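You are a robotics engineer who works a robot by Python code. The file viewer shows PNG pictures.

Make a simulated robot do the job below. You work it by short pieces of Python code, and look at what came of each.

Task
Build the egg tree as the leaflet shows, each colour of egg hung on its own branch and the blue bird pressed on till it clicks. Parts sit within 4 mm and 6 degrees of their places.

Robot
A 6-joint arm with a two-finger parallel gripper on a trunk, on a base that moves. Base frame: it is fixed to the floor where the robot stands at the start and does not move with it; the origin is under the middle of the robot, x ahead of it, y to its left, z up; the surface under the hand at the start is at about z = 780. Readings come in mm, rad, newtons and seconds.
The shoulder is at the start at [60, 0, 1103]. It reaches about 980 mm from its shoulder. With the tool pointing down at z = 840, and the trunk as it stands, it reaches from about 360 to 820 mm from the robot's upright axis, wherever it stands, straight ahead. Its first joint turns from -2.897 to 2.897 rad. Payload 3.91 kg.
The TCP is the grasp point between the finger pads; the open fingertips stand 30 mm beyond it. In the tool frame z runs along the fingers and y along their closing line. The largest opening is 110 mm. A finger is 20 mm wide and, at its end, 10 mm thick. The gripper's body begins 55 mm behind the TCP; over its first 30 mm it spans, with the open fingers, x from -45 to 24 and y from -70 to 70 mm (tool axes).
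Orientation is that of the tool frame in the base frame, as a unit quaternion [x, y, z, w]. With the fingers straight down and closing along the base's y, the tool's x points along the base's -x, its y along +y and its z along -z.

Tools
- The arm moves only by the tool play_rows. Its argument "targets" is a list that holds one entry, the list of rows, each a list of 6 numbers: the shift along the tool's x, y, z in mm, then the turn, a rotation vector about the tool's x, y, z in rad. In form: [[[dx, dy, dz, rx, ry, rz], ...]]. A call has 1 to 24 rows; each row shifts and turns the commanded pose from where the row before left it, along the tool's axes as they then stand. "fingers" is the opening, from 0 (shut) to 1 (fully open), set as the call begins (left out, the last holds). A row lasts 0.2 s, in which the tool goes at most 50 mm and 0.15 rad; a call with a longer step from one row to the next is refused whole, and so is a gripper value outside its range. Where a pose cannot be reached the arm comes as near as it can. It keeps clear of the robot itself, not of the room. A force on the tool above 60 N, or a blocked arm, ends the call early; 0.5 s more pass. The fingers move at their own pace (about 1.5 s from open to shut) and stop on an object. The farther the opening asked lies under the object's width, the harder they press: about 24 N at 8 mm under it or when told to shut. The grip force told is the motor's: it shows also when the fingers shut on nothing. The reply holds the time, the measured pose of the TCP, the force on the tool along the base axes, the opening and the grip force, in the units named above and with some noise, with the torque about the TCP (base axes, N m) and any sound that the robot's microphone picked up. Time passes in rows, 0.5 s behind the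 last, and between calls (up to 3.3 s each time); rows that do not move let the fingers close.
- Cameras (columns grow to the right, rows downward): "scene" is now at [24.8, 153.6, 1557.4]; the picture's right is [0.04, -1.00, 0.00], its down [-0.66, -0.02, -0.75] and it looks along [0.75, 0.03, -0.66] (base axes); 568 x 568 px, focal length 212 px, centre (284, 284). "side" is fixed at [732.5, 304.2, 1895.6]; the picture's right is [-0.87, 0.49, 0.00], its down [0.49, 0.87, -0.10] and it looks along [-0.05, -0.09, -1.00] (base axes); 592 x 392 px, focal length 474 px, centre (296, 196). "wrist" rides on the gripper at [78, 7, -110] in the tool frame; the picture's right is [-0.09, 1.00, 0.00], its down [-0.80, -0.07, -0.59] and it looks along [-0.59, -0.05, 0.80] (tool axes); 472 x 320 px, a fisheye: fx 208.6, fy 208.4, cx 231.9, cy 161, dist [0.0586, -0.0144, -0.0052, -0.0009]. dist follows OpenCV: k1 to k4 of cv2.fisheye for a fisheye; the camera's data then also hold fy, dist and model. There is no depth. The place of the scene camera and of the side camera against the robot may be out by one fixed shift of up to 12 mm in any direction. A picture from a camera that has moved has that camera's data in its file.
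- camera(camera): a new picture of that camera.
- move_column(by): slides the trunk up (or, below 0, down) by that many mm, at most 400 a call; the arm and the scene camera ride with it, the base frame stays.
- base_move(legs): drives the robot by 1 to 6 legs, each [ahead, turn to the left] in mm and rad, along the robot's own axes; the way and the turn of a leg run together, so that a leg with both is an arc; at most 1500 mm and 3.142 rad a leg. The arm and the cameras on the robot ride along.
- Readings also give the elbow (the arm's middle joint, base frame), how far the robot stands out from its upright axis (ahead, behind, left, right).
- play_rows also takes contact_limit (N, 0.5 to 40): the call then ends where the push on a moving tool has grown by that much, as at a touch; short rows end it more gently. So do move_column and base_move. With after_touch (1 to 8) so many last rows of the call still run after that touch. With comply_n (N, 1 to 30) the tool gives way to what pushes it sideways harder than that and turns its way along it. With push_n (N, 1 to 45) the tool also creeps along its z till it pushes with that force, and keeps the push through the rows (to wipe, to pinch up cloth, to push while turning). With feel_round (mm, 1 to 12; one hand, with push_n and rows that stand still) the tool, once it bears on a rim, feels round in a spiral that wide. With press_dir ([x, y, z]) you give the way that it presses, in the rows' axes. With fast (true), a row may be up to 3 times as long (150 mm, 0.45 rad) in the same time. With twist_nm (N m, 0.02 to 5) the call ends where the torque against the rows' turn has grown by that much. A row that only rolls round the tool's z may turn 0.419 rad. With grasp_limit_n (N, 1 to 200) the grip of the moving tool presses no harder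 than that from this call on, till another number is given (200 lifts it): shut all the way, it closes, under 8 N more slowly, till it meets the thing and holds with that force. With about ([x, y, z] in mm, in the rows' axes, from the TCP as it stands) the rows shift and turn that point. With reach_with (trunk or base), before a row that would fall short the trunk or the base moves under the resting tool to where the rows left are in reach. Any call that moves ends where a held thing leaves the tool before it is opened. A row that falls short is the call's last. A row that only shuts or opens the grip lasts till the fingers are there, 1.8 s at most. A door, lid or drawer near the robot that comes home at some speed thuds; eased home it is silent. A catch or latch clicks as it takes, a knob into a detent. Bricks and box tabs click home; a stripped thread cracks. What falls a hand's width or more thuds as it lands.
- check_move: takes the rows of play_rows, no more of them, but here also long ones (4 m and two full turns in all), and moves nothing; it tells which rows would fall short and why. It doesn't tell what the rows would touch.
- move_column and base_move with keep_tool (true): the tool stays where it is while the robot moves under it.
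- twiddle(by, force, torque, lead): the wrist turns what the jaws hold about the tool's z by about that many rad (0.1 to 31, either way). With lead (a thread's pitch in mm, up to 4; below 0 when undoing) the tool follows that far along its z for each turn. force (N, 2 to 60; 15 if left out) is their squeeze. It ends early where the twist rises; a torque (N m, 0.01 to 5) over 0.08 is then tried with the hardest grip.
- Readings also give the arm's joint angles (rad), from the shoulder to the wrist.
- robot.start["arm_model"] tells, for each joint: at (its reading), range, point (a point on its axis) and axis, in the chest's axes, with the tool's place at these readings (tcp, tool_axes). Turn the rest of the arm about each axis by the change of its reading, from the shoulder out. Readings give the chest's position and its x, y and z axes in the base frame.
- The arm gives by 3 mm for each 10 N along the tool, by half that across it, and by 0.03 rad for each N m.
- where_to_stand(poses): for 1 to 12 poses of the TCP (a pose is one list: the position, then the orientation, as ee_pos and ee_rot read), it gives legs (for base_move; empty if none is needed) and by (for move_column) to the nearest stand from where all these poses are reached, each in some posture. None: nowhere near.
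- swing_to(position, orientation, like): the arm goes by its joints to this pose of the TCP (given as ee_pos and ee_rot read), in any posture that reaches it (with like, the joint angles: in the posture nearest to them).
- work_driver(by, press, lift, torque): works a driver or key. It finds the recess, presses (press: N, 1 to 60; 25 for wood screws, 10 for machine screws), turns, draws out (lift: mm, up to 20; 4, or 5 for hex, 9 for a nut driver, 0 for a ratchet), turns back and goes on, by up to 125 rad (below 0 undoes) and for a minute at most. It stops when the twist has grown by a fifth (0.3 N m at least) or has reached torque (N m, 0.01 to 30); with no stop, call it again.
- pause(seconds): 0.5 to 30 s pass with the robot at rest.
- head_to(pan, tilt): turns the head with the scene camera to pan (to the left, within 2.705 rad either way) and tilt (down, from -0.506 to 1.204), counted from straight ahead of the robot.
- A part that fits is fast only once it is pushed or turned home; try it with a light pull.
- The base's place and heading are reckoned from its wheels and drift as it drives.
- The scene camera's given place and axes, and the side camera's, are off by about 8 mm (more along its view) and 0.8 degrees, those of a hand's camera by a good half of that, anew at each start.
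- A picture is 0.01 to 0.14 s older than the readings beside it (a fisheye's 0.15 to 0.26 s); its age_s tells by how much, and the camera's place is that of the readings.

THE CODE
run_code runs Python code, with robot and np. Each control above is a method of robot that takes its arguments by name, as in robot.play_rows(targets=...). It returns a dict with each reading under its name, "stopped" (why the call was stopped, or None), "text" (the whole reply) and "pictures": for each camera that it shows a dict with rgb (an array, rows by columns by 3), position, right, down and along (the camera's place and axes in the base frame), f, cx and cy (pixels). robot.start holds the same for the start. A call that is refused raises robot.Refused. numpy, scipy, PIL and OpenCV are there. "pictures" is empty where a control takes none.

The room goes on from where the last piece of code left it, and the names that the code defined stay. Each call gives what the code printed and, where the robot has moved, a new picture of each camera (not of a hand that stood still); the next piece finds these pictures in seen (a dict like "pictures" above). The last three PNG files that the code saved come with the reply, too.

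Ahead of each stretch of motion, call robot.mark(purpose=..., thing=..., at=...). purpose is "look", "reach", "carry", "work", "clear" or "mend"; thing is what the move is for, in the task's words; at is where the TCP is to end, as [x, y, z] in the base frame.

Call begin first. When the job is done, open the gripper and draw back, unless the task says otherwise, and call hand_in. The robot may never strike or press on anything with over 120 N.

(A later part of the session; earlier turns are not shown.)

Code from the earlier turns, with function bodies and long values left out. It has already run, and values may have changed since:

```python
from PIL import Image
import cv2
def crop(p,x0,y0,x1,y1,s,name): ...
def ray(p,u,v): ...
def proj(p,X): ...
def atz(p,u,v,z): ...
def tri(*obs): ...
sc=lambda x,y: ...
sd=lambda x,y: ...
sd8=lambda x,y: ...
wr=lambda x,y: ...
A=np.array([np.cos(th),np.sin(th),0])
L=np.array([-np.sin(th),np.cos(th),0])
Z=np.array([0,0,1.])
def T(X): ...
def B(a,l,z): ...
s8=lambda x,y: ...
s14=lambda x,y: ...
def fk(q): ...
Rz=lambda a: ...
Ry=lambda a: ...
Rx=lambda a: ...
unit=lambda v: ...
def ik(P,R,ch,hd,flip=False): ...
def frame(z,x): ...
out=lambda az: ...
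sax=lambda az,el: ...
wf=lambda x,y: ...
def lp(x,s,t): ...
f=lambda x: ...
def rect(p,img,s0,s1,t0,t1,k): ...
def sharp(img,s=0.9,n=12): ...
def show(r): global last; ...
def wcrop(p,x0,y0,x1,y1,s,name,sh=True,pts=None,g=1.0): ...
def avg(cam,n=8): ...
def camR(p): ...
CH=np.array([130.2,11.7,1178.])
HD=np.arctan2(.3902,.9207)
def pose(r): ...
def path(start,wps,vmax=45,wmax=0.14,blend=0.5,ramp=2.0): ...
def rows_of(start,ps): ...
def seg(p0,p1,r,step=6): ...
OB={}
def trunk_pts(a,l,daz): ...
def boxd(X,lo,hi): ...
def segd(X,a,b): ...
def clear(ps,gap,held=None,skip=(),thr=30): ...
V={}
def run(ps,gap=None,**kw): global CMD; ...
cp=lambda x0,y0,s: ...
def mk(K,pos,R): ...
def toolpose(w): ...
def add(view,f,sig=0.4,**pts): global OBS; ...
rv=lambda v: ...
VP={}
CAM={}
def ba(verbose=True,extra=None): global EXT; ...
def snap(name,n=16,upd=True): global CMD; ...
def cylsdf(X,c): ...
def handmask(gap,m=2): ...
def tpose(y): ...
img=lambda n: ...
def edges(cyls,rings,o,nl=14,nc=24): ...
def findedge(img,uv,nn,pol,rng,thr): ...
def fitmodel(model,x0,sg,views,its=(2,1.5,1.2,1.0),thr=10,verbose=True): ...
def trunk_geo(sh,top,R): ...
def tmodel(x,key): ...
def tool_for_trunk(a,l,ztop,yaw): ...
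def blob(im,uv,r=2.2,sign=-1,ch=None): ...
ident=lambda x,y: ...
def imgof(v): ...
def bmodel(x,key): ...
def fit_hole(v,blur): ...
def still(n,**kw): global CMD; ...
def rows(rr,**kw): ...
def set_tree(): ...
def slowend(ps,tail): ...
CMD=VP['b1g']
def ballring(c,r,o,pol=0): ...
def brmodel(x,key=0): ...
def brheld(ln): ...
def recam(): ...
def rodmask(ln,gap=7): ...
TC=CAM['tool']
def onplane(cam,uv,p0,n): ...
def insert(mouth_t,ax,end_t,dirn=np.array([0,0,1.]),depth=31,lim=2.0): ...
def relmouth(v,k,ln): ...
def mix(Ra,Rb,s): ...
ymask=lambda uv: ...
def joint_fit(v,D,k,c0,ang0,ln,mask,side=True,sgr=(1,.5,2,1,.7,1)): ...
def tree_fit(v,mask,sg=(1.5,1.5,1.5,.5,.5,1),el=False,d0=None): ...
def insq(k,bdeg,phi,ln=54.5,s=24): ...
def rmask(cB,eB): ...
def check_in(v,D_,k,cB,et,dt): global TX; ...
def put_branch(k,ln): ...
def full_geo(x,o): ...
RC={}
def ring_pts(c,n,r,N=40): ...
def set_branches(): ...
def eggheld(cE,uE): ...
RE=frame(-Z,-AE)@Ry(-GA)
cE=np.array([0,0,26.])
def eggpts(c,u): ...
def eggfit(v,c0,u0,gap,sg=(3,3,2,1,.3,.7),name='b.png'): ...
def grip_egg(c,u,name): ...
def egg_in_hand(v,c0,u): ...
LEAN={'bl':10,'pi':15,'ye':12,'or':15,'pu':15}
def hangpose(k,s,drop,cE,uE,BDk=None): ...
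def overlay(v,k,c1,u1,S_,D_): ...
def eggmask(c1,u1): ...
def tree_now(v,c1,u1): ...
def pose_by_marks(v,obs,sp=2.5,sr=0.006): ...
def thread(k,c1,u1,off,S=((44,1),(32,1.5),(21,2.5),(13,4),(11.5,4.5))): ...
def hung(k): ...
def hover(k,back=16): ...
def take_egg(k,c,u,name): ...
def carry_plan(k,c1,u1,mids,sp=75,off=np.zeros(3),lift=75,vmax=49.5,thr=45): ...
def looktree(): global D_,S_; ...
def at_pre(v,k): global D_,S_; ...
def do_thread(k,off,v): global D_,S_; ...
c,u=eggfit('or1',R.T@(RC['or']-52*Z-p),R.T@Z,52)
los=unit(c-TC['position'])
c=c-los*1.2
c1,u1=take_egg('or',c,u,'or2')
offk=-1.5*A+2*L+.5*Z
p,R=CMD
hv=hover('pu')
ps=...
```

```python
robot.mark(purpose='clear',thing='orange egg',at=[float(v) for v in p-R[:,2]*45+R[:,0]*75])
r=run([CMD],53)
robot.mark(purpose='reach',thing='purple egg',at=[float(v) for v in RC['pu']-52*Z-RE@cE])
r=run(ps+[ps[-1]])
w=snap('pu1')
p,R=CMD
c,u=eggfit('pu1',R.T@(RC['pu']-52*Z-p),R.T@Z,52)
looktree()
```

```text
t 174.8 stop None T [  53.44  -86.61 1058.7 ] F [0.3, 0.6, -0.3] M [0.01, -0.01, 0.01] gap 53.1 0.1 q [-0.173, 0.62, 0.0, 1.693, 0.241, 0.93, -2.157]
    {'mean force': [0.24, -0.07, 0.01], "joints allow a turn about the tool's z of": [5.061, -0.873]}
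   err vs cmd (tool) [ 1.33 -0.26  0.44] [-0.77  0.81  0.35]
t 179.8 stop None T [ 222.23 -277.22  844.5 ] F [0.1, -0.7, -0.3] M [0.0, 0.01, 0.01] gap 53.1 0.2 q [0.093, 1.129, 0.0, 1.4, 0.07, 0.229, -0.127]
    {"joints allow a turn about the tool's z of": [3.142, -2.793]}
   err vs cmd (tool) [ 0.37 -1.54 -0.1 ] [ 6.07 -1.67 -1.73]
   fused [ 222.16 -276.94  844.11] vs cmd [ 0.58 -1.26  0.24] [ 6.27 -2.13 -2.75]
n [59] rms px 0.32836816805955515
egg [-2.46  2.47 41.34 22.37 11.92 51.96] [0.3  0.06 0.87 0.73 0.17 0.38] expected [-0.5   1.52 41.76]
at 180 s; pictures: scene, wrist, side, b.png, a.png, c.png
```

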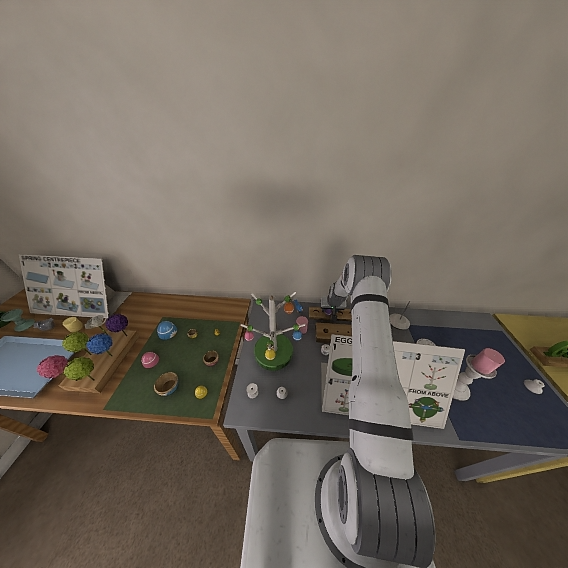

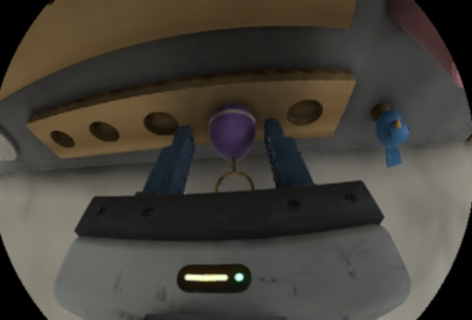

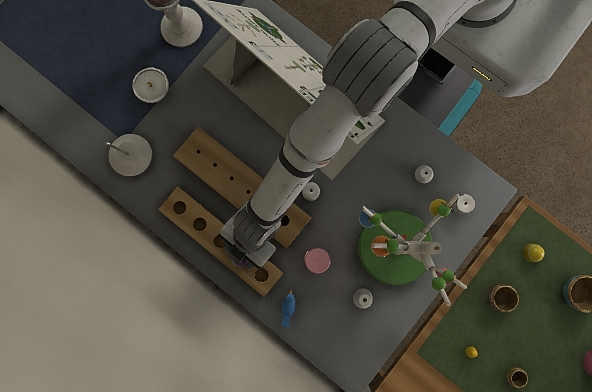

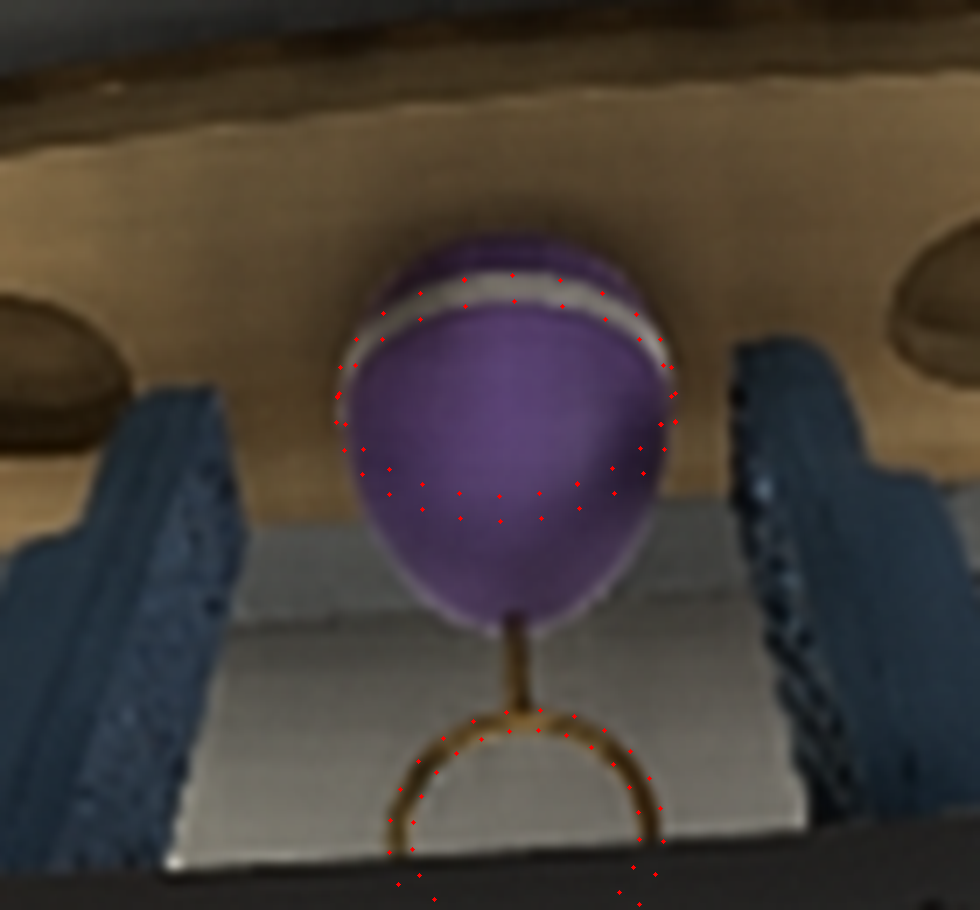

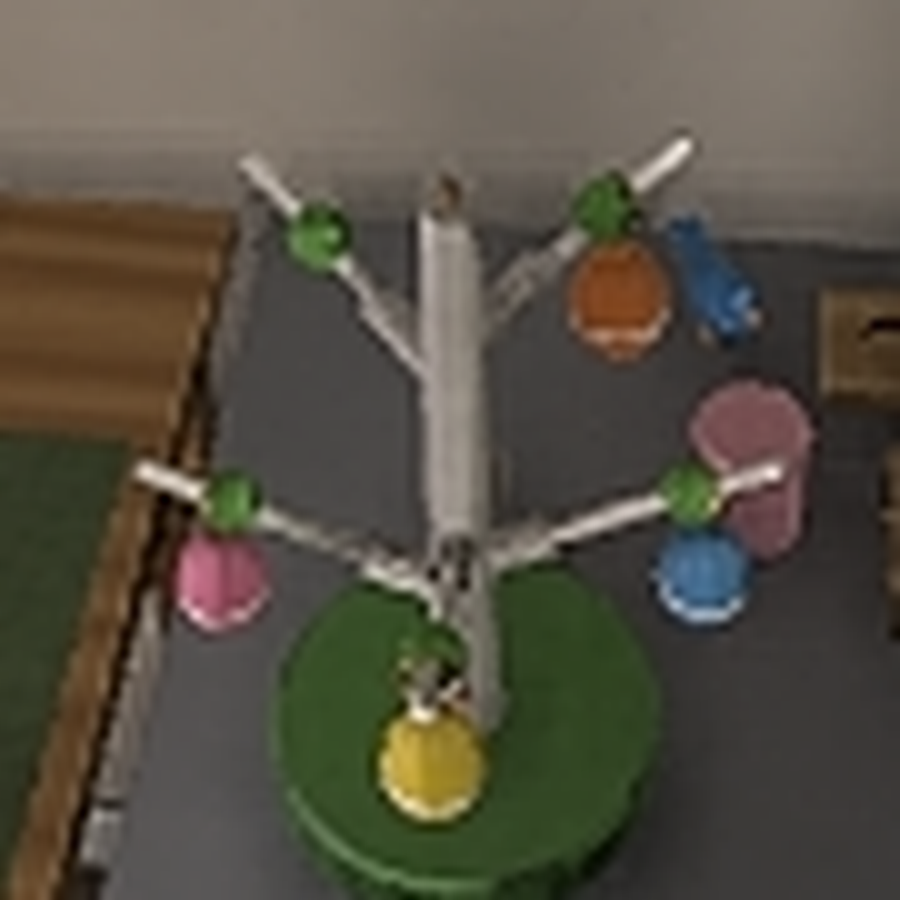

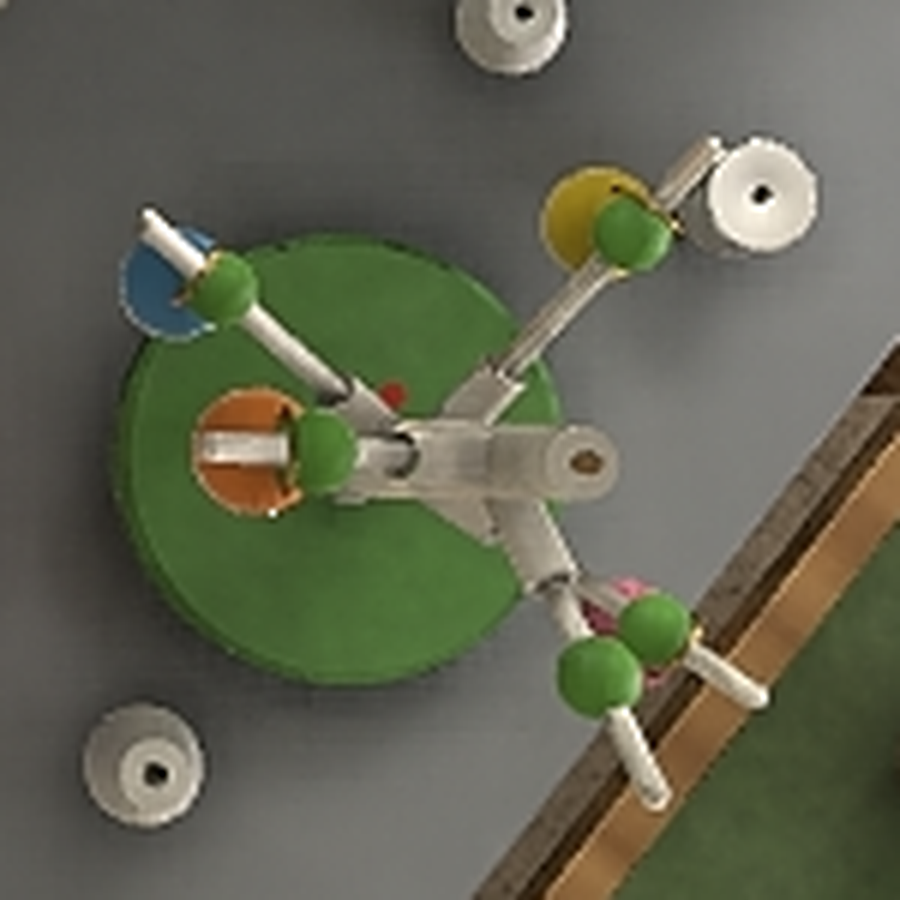

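```python
c1,u1=take_egg('pu',c,u,'pu2')
offk=0.3*A-.8*L
LEAN['pu']=11
ps=carry_plan('pu',c1,u1,[(B(200,-160,1040),.25),(B(165,10,1090),.62),(B(120,110,1085),.9)],sp=78,off=offk)
for q in ps: print(T(q[0]).round(),np.round(ik(q[0],q[1],CH,HD)[0],2))
clear(thread('pu',c1,u1,offk),38,eggheld(c1,u1),thr=30)
```

```text
t 181.1 stop None T [ 230.34 -274.8   830.5 ] F [-0.1, -0.7, 0.2] M [-0.01, -0.03, 0.02] gap 45.0 0.0 q [0.087, 1.168, 0.0, 1.349, 0.058, 0.239, -0.11]
    {"joints allow a turn about the tool's z of": [3.142, -2.793]}
   err vs cmd (tool) [ 0.04 -0.09  0.32] [ 0.99  2.82 -1.22]
t 182.3 stop None T [ 230.25 -274.77  830.2 ] F [0.0, 0.6, 0.8] M [0.01, 0.01, 0.02] gap 35.6 11.8 q [0.087, 1.169, 0.0, 1.349, 0.058, 0.241, -0.11]
    {'mean force': [-0.03, 0.07, 0.19], "joints allow a turn about the tool's z of": [3.142, -2.793]}
   err vs cmd (tool) [ 0.24 -0.05  0.56] [ 0.99  2.82 -1.22]
   fused [ 229.84 -274.58  830.56] vs cmd [0.49 0.12 0.07] [ 0.22  1.92 -1.04]
band 1.1 ring 0.5
[-0.54  0.   25.93] [ 0.15  0.   26.32] [-0.37 -0.01 -0.93]
rows 19 near: {('table', 'finger'): (31, 0), ('table', 'held'): (20, 0), ('rack', 'finger'): (16, 0), ('rack', 'held'): (4, 0), ('Bor', 'cam'): (19, 5), ('hor', 'cam'): (28, 6), ('Bor', 'body'): (43, 8), ('Bpu', 'finger'): (24, 18), ('Bpu', 'held'): (12, 18), ('Bpu', 'body'): (40, 18)}
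  joint margin [2.32 0.92 0.94 2.49 0.64 0.24] max step [0.06 0.09 0.11 0.14 0.11 0.31] min q5 0.25
[ 230. -275.  843.] [ 0.09  1.14  1.37  0.06  0.25 -0.11]
[ 229. -273.  878.] [ 0.08  1.07  1.4   0.04  0.28 -0.08]
[ 226. -259.  920.] [ 0.06  0.99  1.44 -0.06  0.33  0.1 ]
[ 218. -231.  957.] [-0.    0.91  1.48 -0.2   0.39  0.41]
[ 210. -200.  993.] [-0.06  0.85  1.49 -0.29  0.48  0.69]
[ 203. -169. 1026.] [-0.13  0.8   1.48 -0.34  0.59  0.91]
[ 196. -138. 1046.] [-0.18  0.78  1.45 -0.36  0.69  1.12]
[ 189. -107. 1055.] [-0.24  0.78  1.41 -0.37  0.78  1.31]
[ 183.  -76. 1065.] [-0.29  0.8   1.36 -0.36  0.88  1.48]
[ 176.  -45. 1074.] [-0.34  0.81  1.29 -0.34  0.98  1.64]
[ 170.  -15. 1083.] [-0.39  0.84  1.21 -0.32  1.08  1.8 ]
[ 162.   14. 1088.] [-0.43  0.87  1.14 -0.29  1.17  1.95]
[ 152.   39. 1089.] [-0.46  0.89  1.08 -0.25  1.24  2.1 ]
[ 141.   63. 1087.] [-0.49  0.92  1.03 -0.22  1.3   2.26]
[ 130.   87. 1086.] [-0.52  0.95  0.98 -0.18  1.35  2.41]
[ 116.  104. 1084.] [-0.54  0.95  0.98 -0.14  1.37  2.56]
[  96.  106. 1079.] [-0.54  0.91  1.07 -0.1   1.33  2.69]
[  79.   97. 1071.] [-0.54  0.87  1.18 -0.08  1.27  2.76]
[  73.   90. 1065.] [-0.53  0.85  1.23 -0.08  1.24  2.76]
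rows 5 near: {('Bpu', 'finger'): (13, 4), ('Bpu', 'held'): (2, 4), ('Bpu', 'body'): (8, 4), ('trunk', 'held'): (26, 4)}
  joint margin [2.33 1.22 1.16 2.77 0.8  0.24] max step [0.01 0.02 0.05 0.   0.03 0.  ] min q5 1.11
at 182 s; pictures: scene, wrist, side, b.png
```

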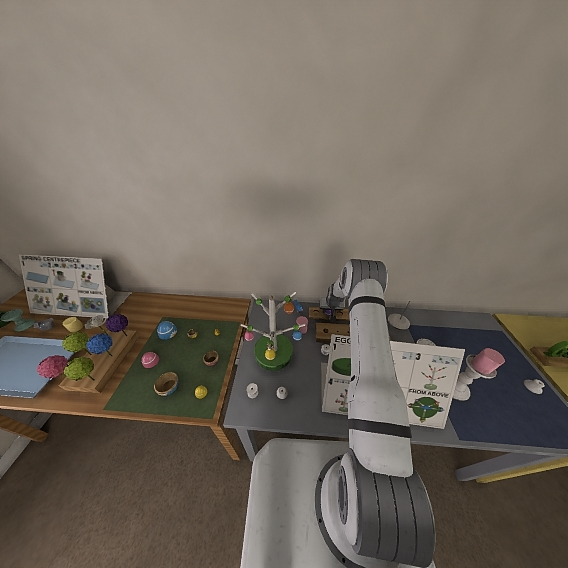

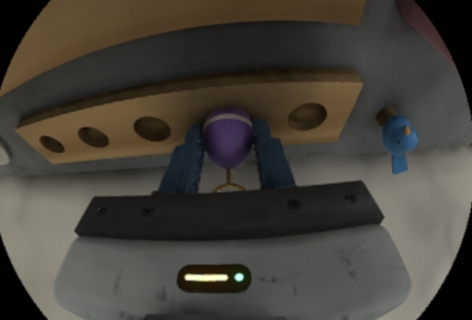

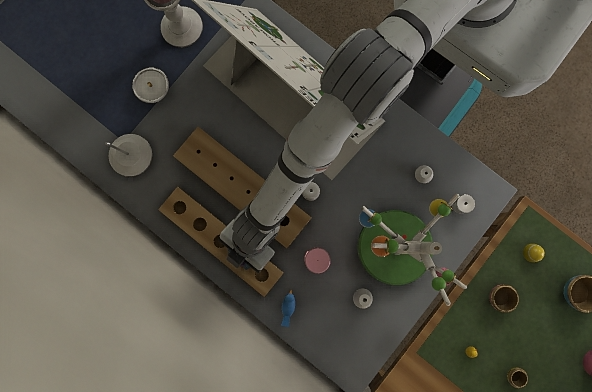

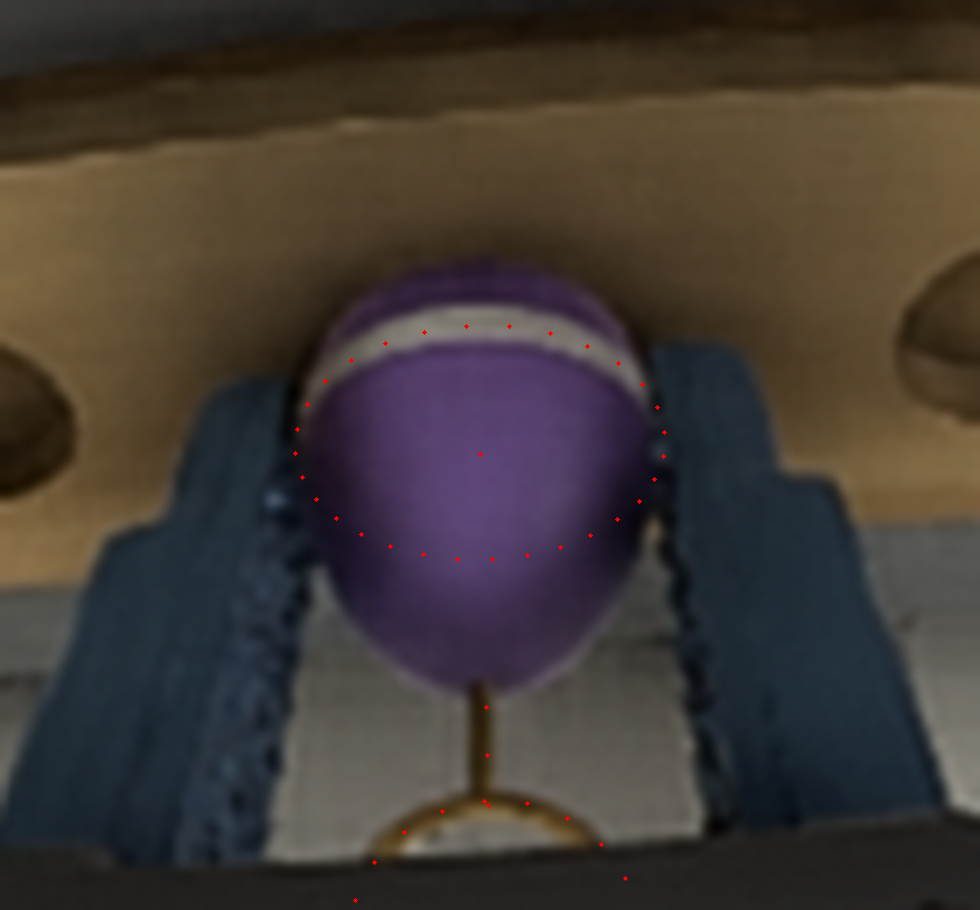

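```python
ps=carry_plan('pu',c1,u1,[(B(205,-185,1070),.25),(B(168,0,1110),.62),(B(122,108,1090),.9)],sp=78,off=offk)
for q in ps: print(T(q[0]).round(),end=' ')
```

```text
rows 19 near: {('table', 'finger'): (31, 0), ('table', 'held'): (20, 0), ('rack', 'finger'): (16, 0), ('rack', 'held'): (4, 0), ('Bor', 'cam'): (35, 6), ('Bpu', 'finger'): (24, 18), ('Bpu', 'held'): (12, 18), ('Bpu', 'body'): (40, 18)}
  joint margin [2.32 0.92 0.94 2.52 0.63 0.24] max step [0.06 0.09 0.12 0.12 0.11 0.28] min q5 0.25
[ 230. -275.  843.] [ 229. -273.  879.] [ 226. -262.  924.] [ 220. -241.  967.] [ 214. -218. 1010.] [ 208. -193. 1050.] [ 201. -164. 1073.] [ 194. -131. 1082.] [ 187.  -97. 1089.] [ 181.  -63. 1096.] [ 174.  -29. 1104.] [ 166.    2. 1107.] [ 155.   30. 1104.] [ 144.   56. 1100.] [ 133.   82. 1095.] [ 119.  101. 1089.] [  97.  105. 1081.] [  79.   97. 1071.] [  73.   90. 1065.]
at 182 s; pictures: none, as the robot has not moved
```

```python
robot.mark(purpose='carry',thing='purple egg',at=[float(v) for v in hangpose('pu',11.5,4.5,c1,u1)[0]])
r=run(ps+[ps[-1]])
at_pre('pu3','pu')
```

```text
t 186.6 stop None T [  74.24   90.35 1067.9 ] F [0.2, 0.4, -0.3] M [-0.02, -0.02, 0.01] gap 35.6 12.3 q [-0.532, 0.85, 0.0, 1.216, -0.075, 1.251, 2.759]
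    {"joints allow a turn about the tool's z of": [0.175, -5.76]}
   err vs cmd (tool) [ 0.26  0.77 -2.5 ] [4.67 0.45 4.5 ]
   fused [  74.45   90.85 1067.69] vs cmd [ 0.82  0.65 -2.4 ] [ 4.68 -0.15  3.24]
{'v1': array([523., 645.]), 'v2': array([374., 540.]), 'v3': array([927., 247.]), 'v4': array([948., 655.]), 'dot': array([649., 460.]), 'cand': array([1068.,  490.]), 'rhole': array([1078.,  590.])}
band 0.6 ring 0.2
[ 0.5   0.   26.51]
at 187 s; pictures: scene, wrist, side, a.png, c.png, b.png
```

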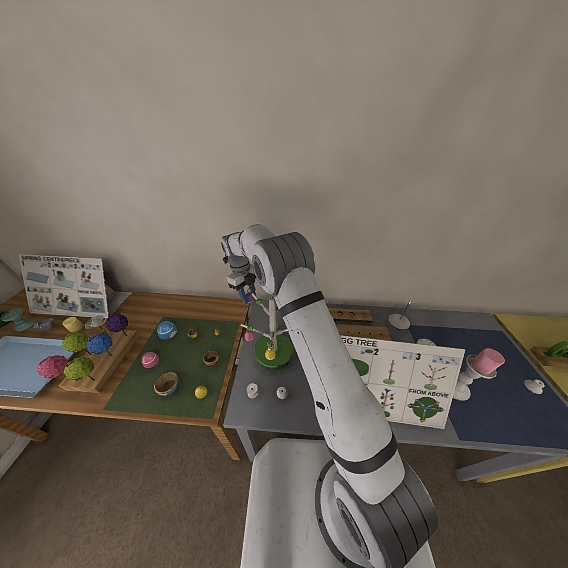

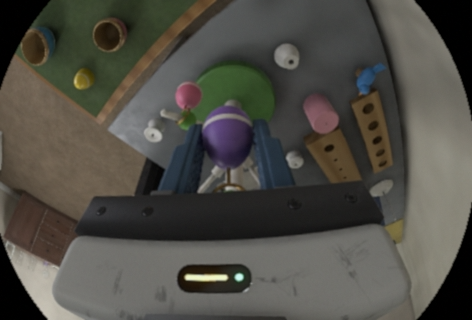

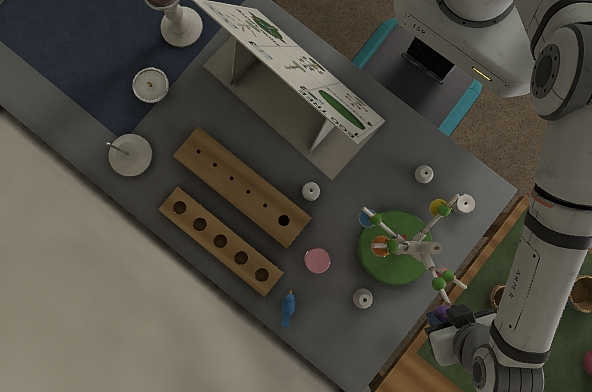

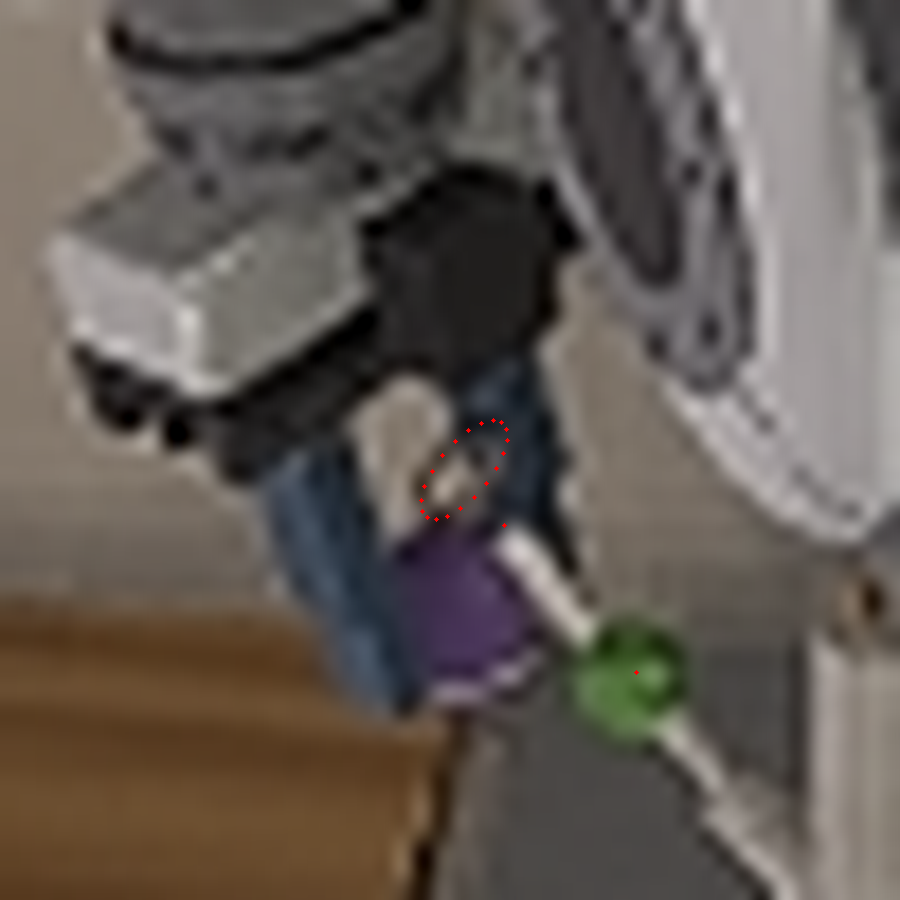

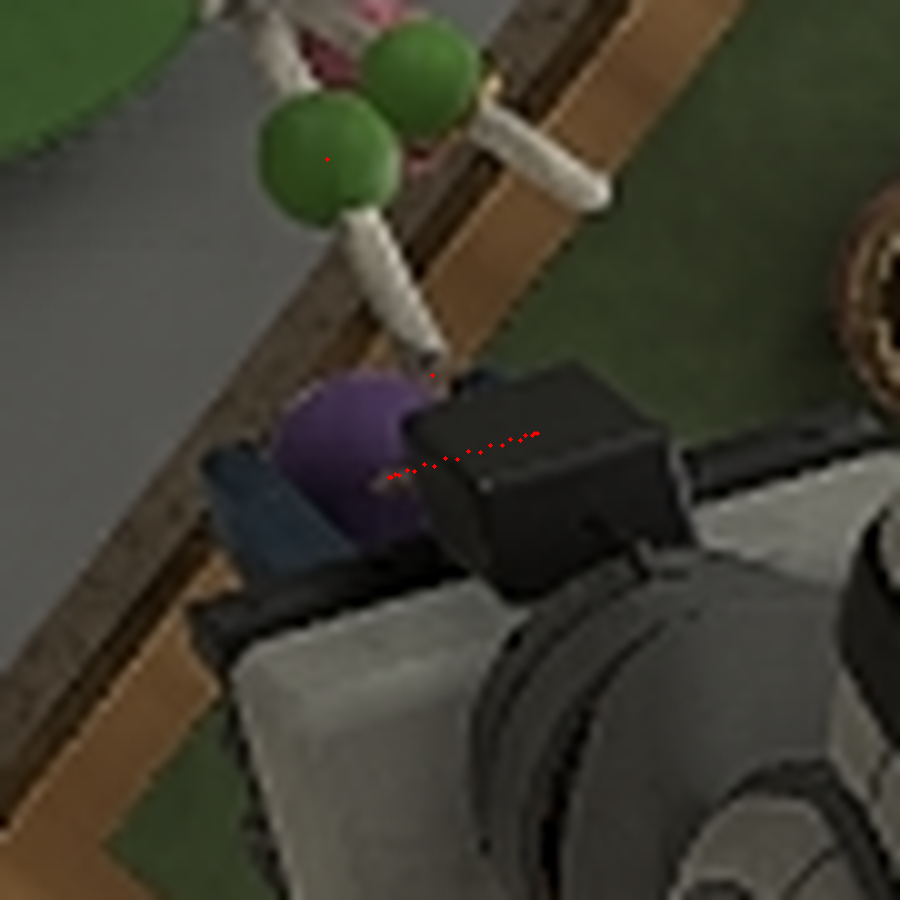

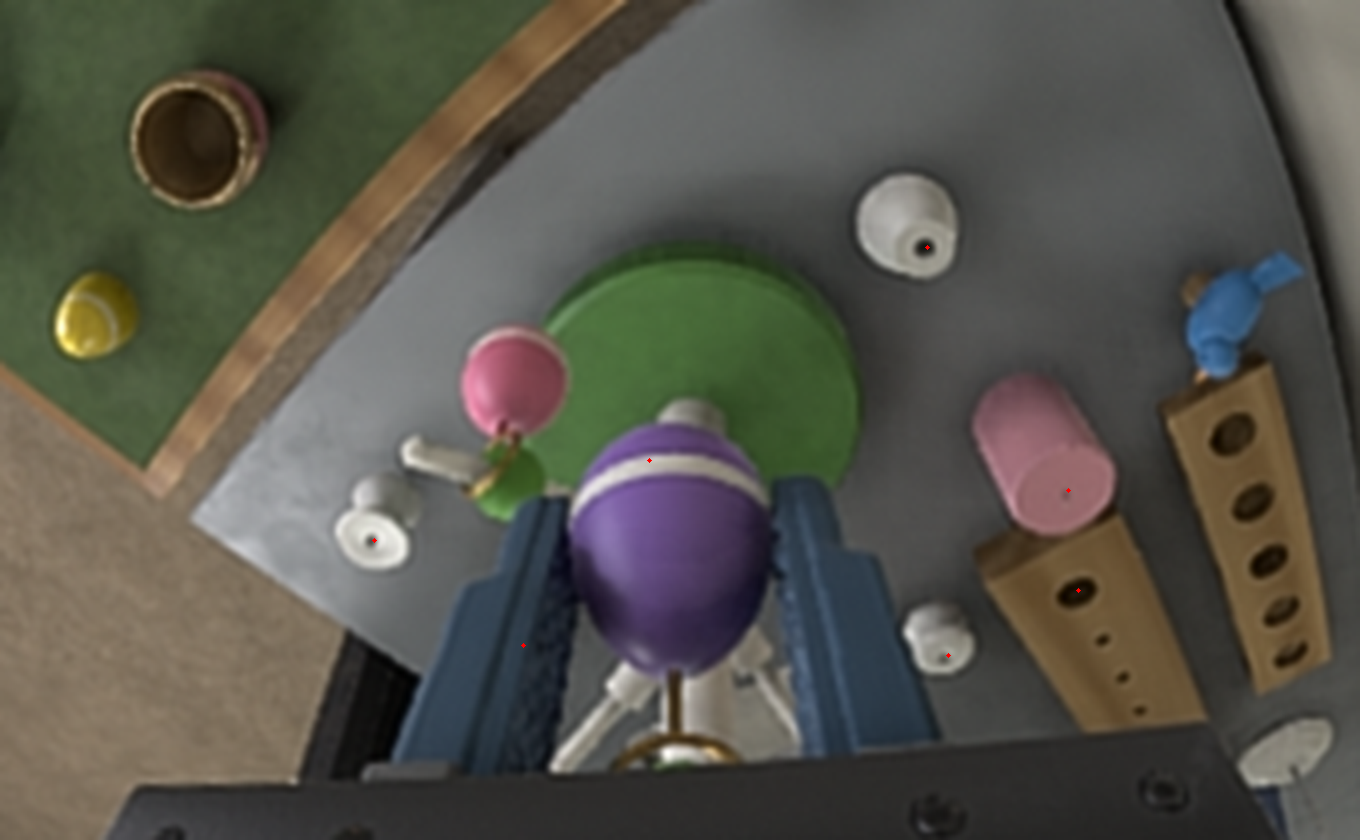

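```python
do_thread('pu',-2.2*A+.4*L-.3*Z,'pu4')
```

```text
rows 5 near: {('Bpu', 'finger'): (13, 4), ('Bpu', 'held'): (1, 4), ('Bpu', 'body'): (8, 4), ('trunk', 'held'): (26, 4)}
  joint margin [2.33 1.23 1.15 2.77 0.8  0.24] max step [0.01 0.02 0.05 0.   0.03 0.  ] min q5 1.11
t 189.3 stop None T [  48.5    60.89 1041.1 ] F [-0.5, 0.4, -0.2] M [0.03, 0.0, -0.01] gap 35.6 11.4 q [-0.513, 0.789, 0.0, 1.417, -0.089, 1.105, 2.758]
    {"joints allow a turn about the tool's z of": [0.175, -5.76]}
   err vs cmd (tool) [-0.92 -0.7  -0.37] [-0.76  3.99  3.45]
   fused [  48.92   60.64 1041.74] vs cmd [-1.01 -0.21 -1.01] [-1.25  4.63  3.07]
band 0.6 ring 0.4
[ 0.59  0.   26.56]
at 189 s; pictures: scene, wrist, side, a.png, c.png, b.png
```

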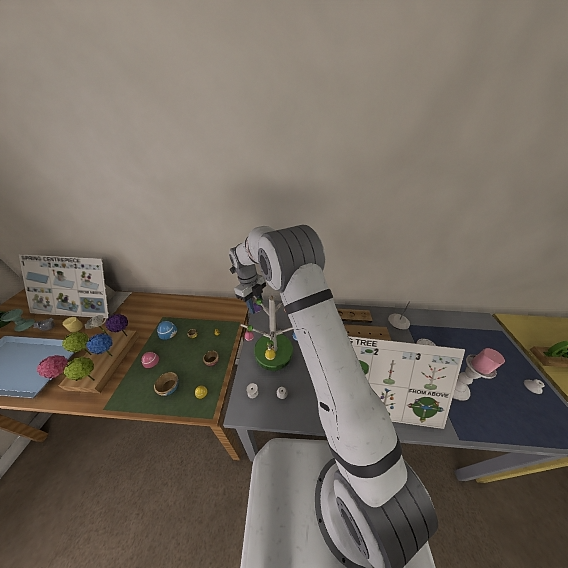

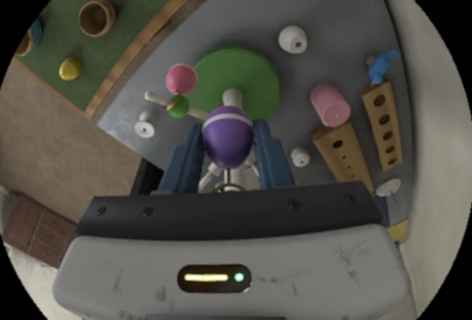

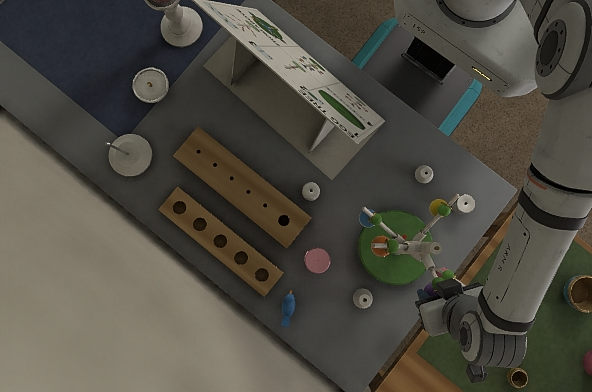

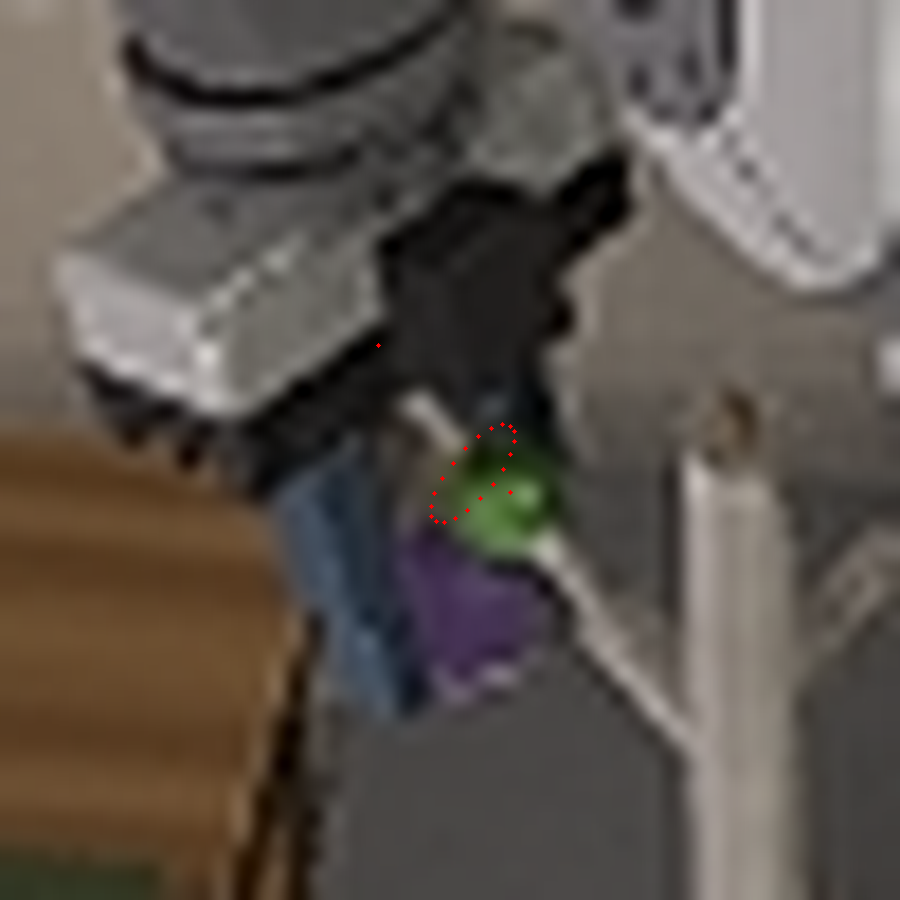

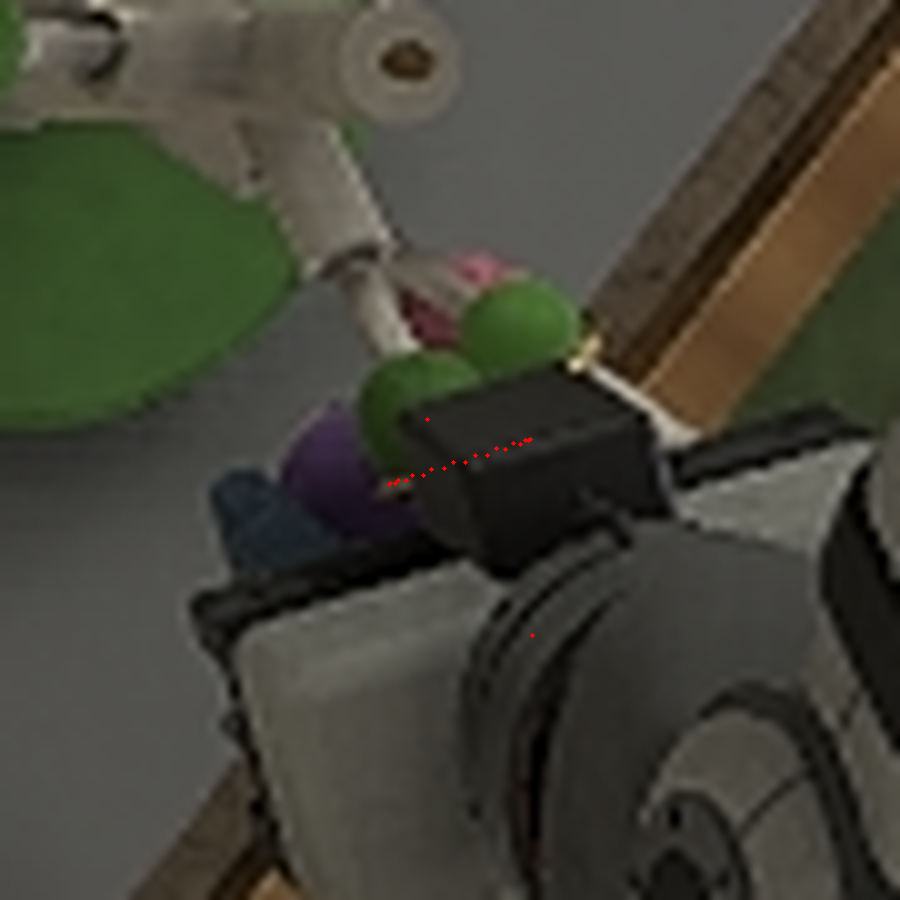

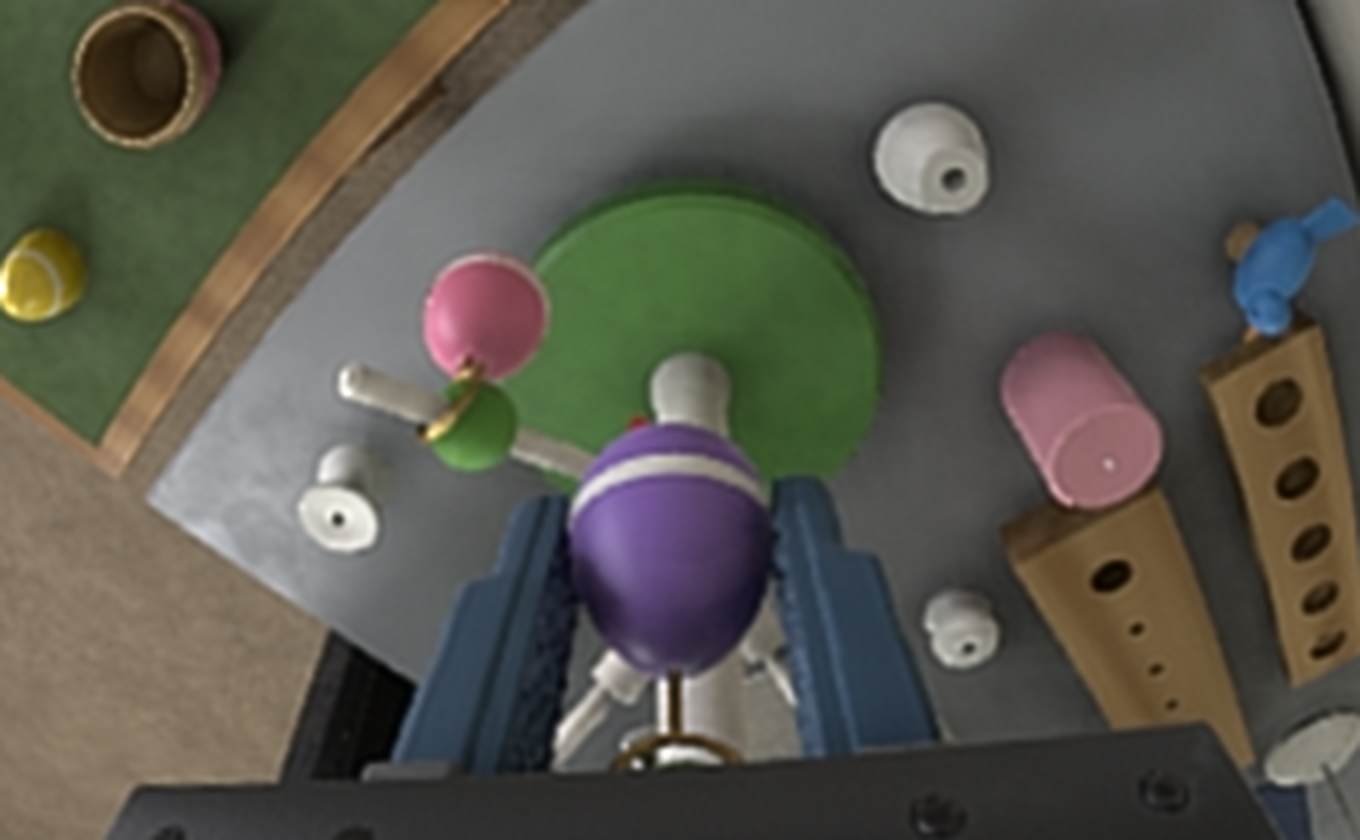

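```python
bc=B(250,-122,810)
cands=[]
for v in V:
    if v not in CAM or v not in VP: continue
    cam=CAM[v]; uv=proj(cam,bc); d=bc-cam['position']
    if d@cam['along']<=0: continue
    if 15<uv[0]<457 and 12<uv[1]<185:
        im=imgof(v); px=im[int(uv[1]),int(uv[0])]
        if px[2]>px[0]*1.6: cands.append((v,np.linalg.norm(d).round(),T(cam['position']).round(),uv.round()))
for c_ in cands: print(c_)
def montage(vs,X,half_mm=60,sz=330,name='a.png',pts=None,cols=4,g=1.5,ims=None):
    tiles=[]
    for v in vs:
        cam=CAM[v]; im=imgof(v) if ims is None or v not in ims else ims[v]
        # virtual pinhole looking at X, up = Z
        f=unit(X-cam['position']); r_=unit(np.cross(f,Z)); d_=np.cross(f,r_); s=np.linspace(-half_mm,half_mm,sz)
        P_=X+s[None,:,None]*r_+s[:,None,None]*d_; uv=proj(cam,P_.reshape(-1,3)).reshape(sz,sz,2).astype(np.float32)
        t=np.clip(cv2.remap(im.astype(np.float32),uv[...,0],uv[...,1],cv2.INTER_CUBIC)*g,0,255).astype(np.uint8)
        if pts is not None:
            Q=(pts(v) if callable(pts) else pts)-cam['position']; D=np.linalg.norm(X-cam['position']); Q=Q/(Q@f)[:,None]*D
            for q in Q: cv2.circle(t,(int(round((q@r_/half_mm+1)*(sz-1)/2)),int(round((q@d_/half_mm+1)*(sz-1)/2))),1,(255,0,0),-1)
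        cv2.putText(t,v,(4,16),0,.55,(255,255,0),1); tiles.append(t)
    while len(tiles)%cols: tiles.append(np.zeros_like(tiles[0]))
    Image.fromarray(np.vstack([np.hstack(tiles[i:i+cols]) for i in range(0,len(tiles),cols)])).save(name)
vs=[c_[0] for c_ in sorted(cands,key=lambda c_:c_[1])]
montage(vs[:16],bc,name='a.png'); 
if len(vs)>16: montage(vs[16:32],bc,name='b.png')
```

```text
('t1', np.float64(543.0), array([  32., -234., 1294.]), array([283., 114.]))
('t2', np.float64(465.0), array([  38., -239., 1207.]), array([295., 125.]))
('t3', np.float64(464.0), array([  39., -239., 1206.]), array([295., 125.]))
('t4', np.float64(512.0), array([  37., -239., 1261.]), array([289., 115.]))
('t5', np.float64(526.0), array([   9.,   64., 1239.]), array([341., 106.]))
('t6', np.float64(499.0), array([   9.,   62., 1206.]), array([347., 111.]))
('t7', np.float64(498.0), array([   9.,   62., 1205.]), array([347., 111.]))
('t8', np.float64(500.0), array([   7.,   62., 1206.]), array([347., 111.]))
('t9', np.float64(500.0), array([   9.,   62., 1208.]), array([347., 111.]))
('t10', np.float64(497.0), array([   8.,   61., 1204.]), array([347., 111.]))
('t11', np.float64(498.0), array([   9.,   65., 1204.]), array([347., 112.]))
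('b1u', np.float64(392.0), array([  36., -295., 1088.]), array([342., 156.]))
('p3', np.float64(486.0), array([   7.,  234., 1034.]), array([354., 174.]))
('p4', np.float64(447.0), array([   9.,  198., 1007.]), array([365., 175.]))
('u1', np.float64(545.0), array([  16.,  136., 1230.]), array([188., 132.]))
('u2', np.float64(533.0), array([   5.,  118., 1218.]), array([188., 138.]))
('u3', np.float64(533.0), array([   5.,  118., 1218.]), array([188., 138.]))
('u4', np.float64(542.0), array([   8.,  127., 1226.]), array([188., 135.]))
('u5', np.float64(538.0), array([   4.,  120., 1222.]), array([188., 138.]))
('u6', np.float64(528.0), array([  -6.,  107., 1211.]), array([187., 145.]))
('u7', np.float64(528.0), array([  -6.,  107., 1211.]), array([187., 145.]))
('b5g', np.float64(465.0), array([  30., -491.,  988.]), array([446., 182.]))
('b5c', np.float64(469.0), array([  33., -496.,  991.]), array([447., 180.]))
('e1', np.float64(190.0), array([ 114., -202.,  917.]), array([334., 131.]))
('e2', np.float64(176.0), array([ 125., -204.,  902.]), array([346., 137.]))
('h1', np.float64(382.0), array([  -5., -255., 1061.]), array([ 77., 114.]))
('h2', np.float64(358.0), array([  -9., -217., 1038.]), array([ 59., 103.]))
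('h3', np.float64(358.0), array([  -9., -217., 1038.]), array([ 59., 103.]))
('or1', np.float64(268.0), array([ 115., -328.,  915.]), array([433., 128.]))
('or2', np.float64(258.0), array([ 121., -326.,  901.]), array([442., 135.]))
('pu1', np.float64(224.0), array([ 114., -266.,  915.]), array([394., 129.]))
('pu2', np.float64(212.0), array([ 122., -263.,  902.]), array([402., 136.]))
('pu3', np.float64(463.0), array([ 135.,  161., 1158.]), array([366.,  79.]))
('pu4', np.float64(434.0), array([ 109.,  131., 1133.]), array([378.,  67.]))
at 189 s; pictures: a.png, b.png
```

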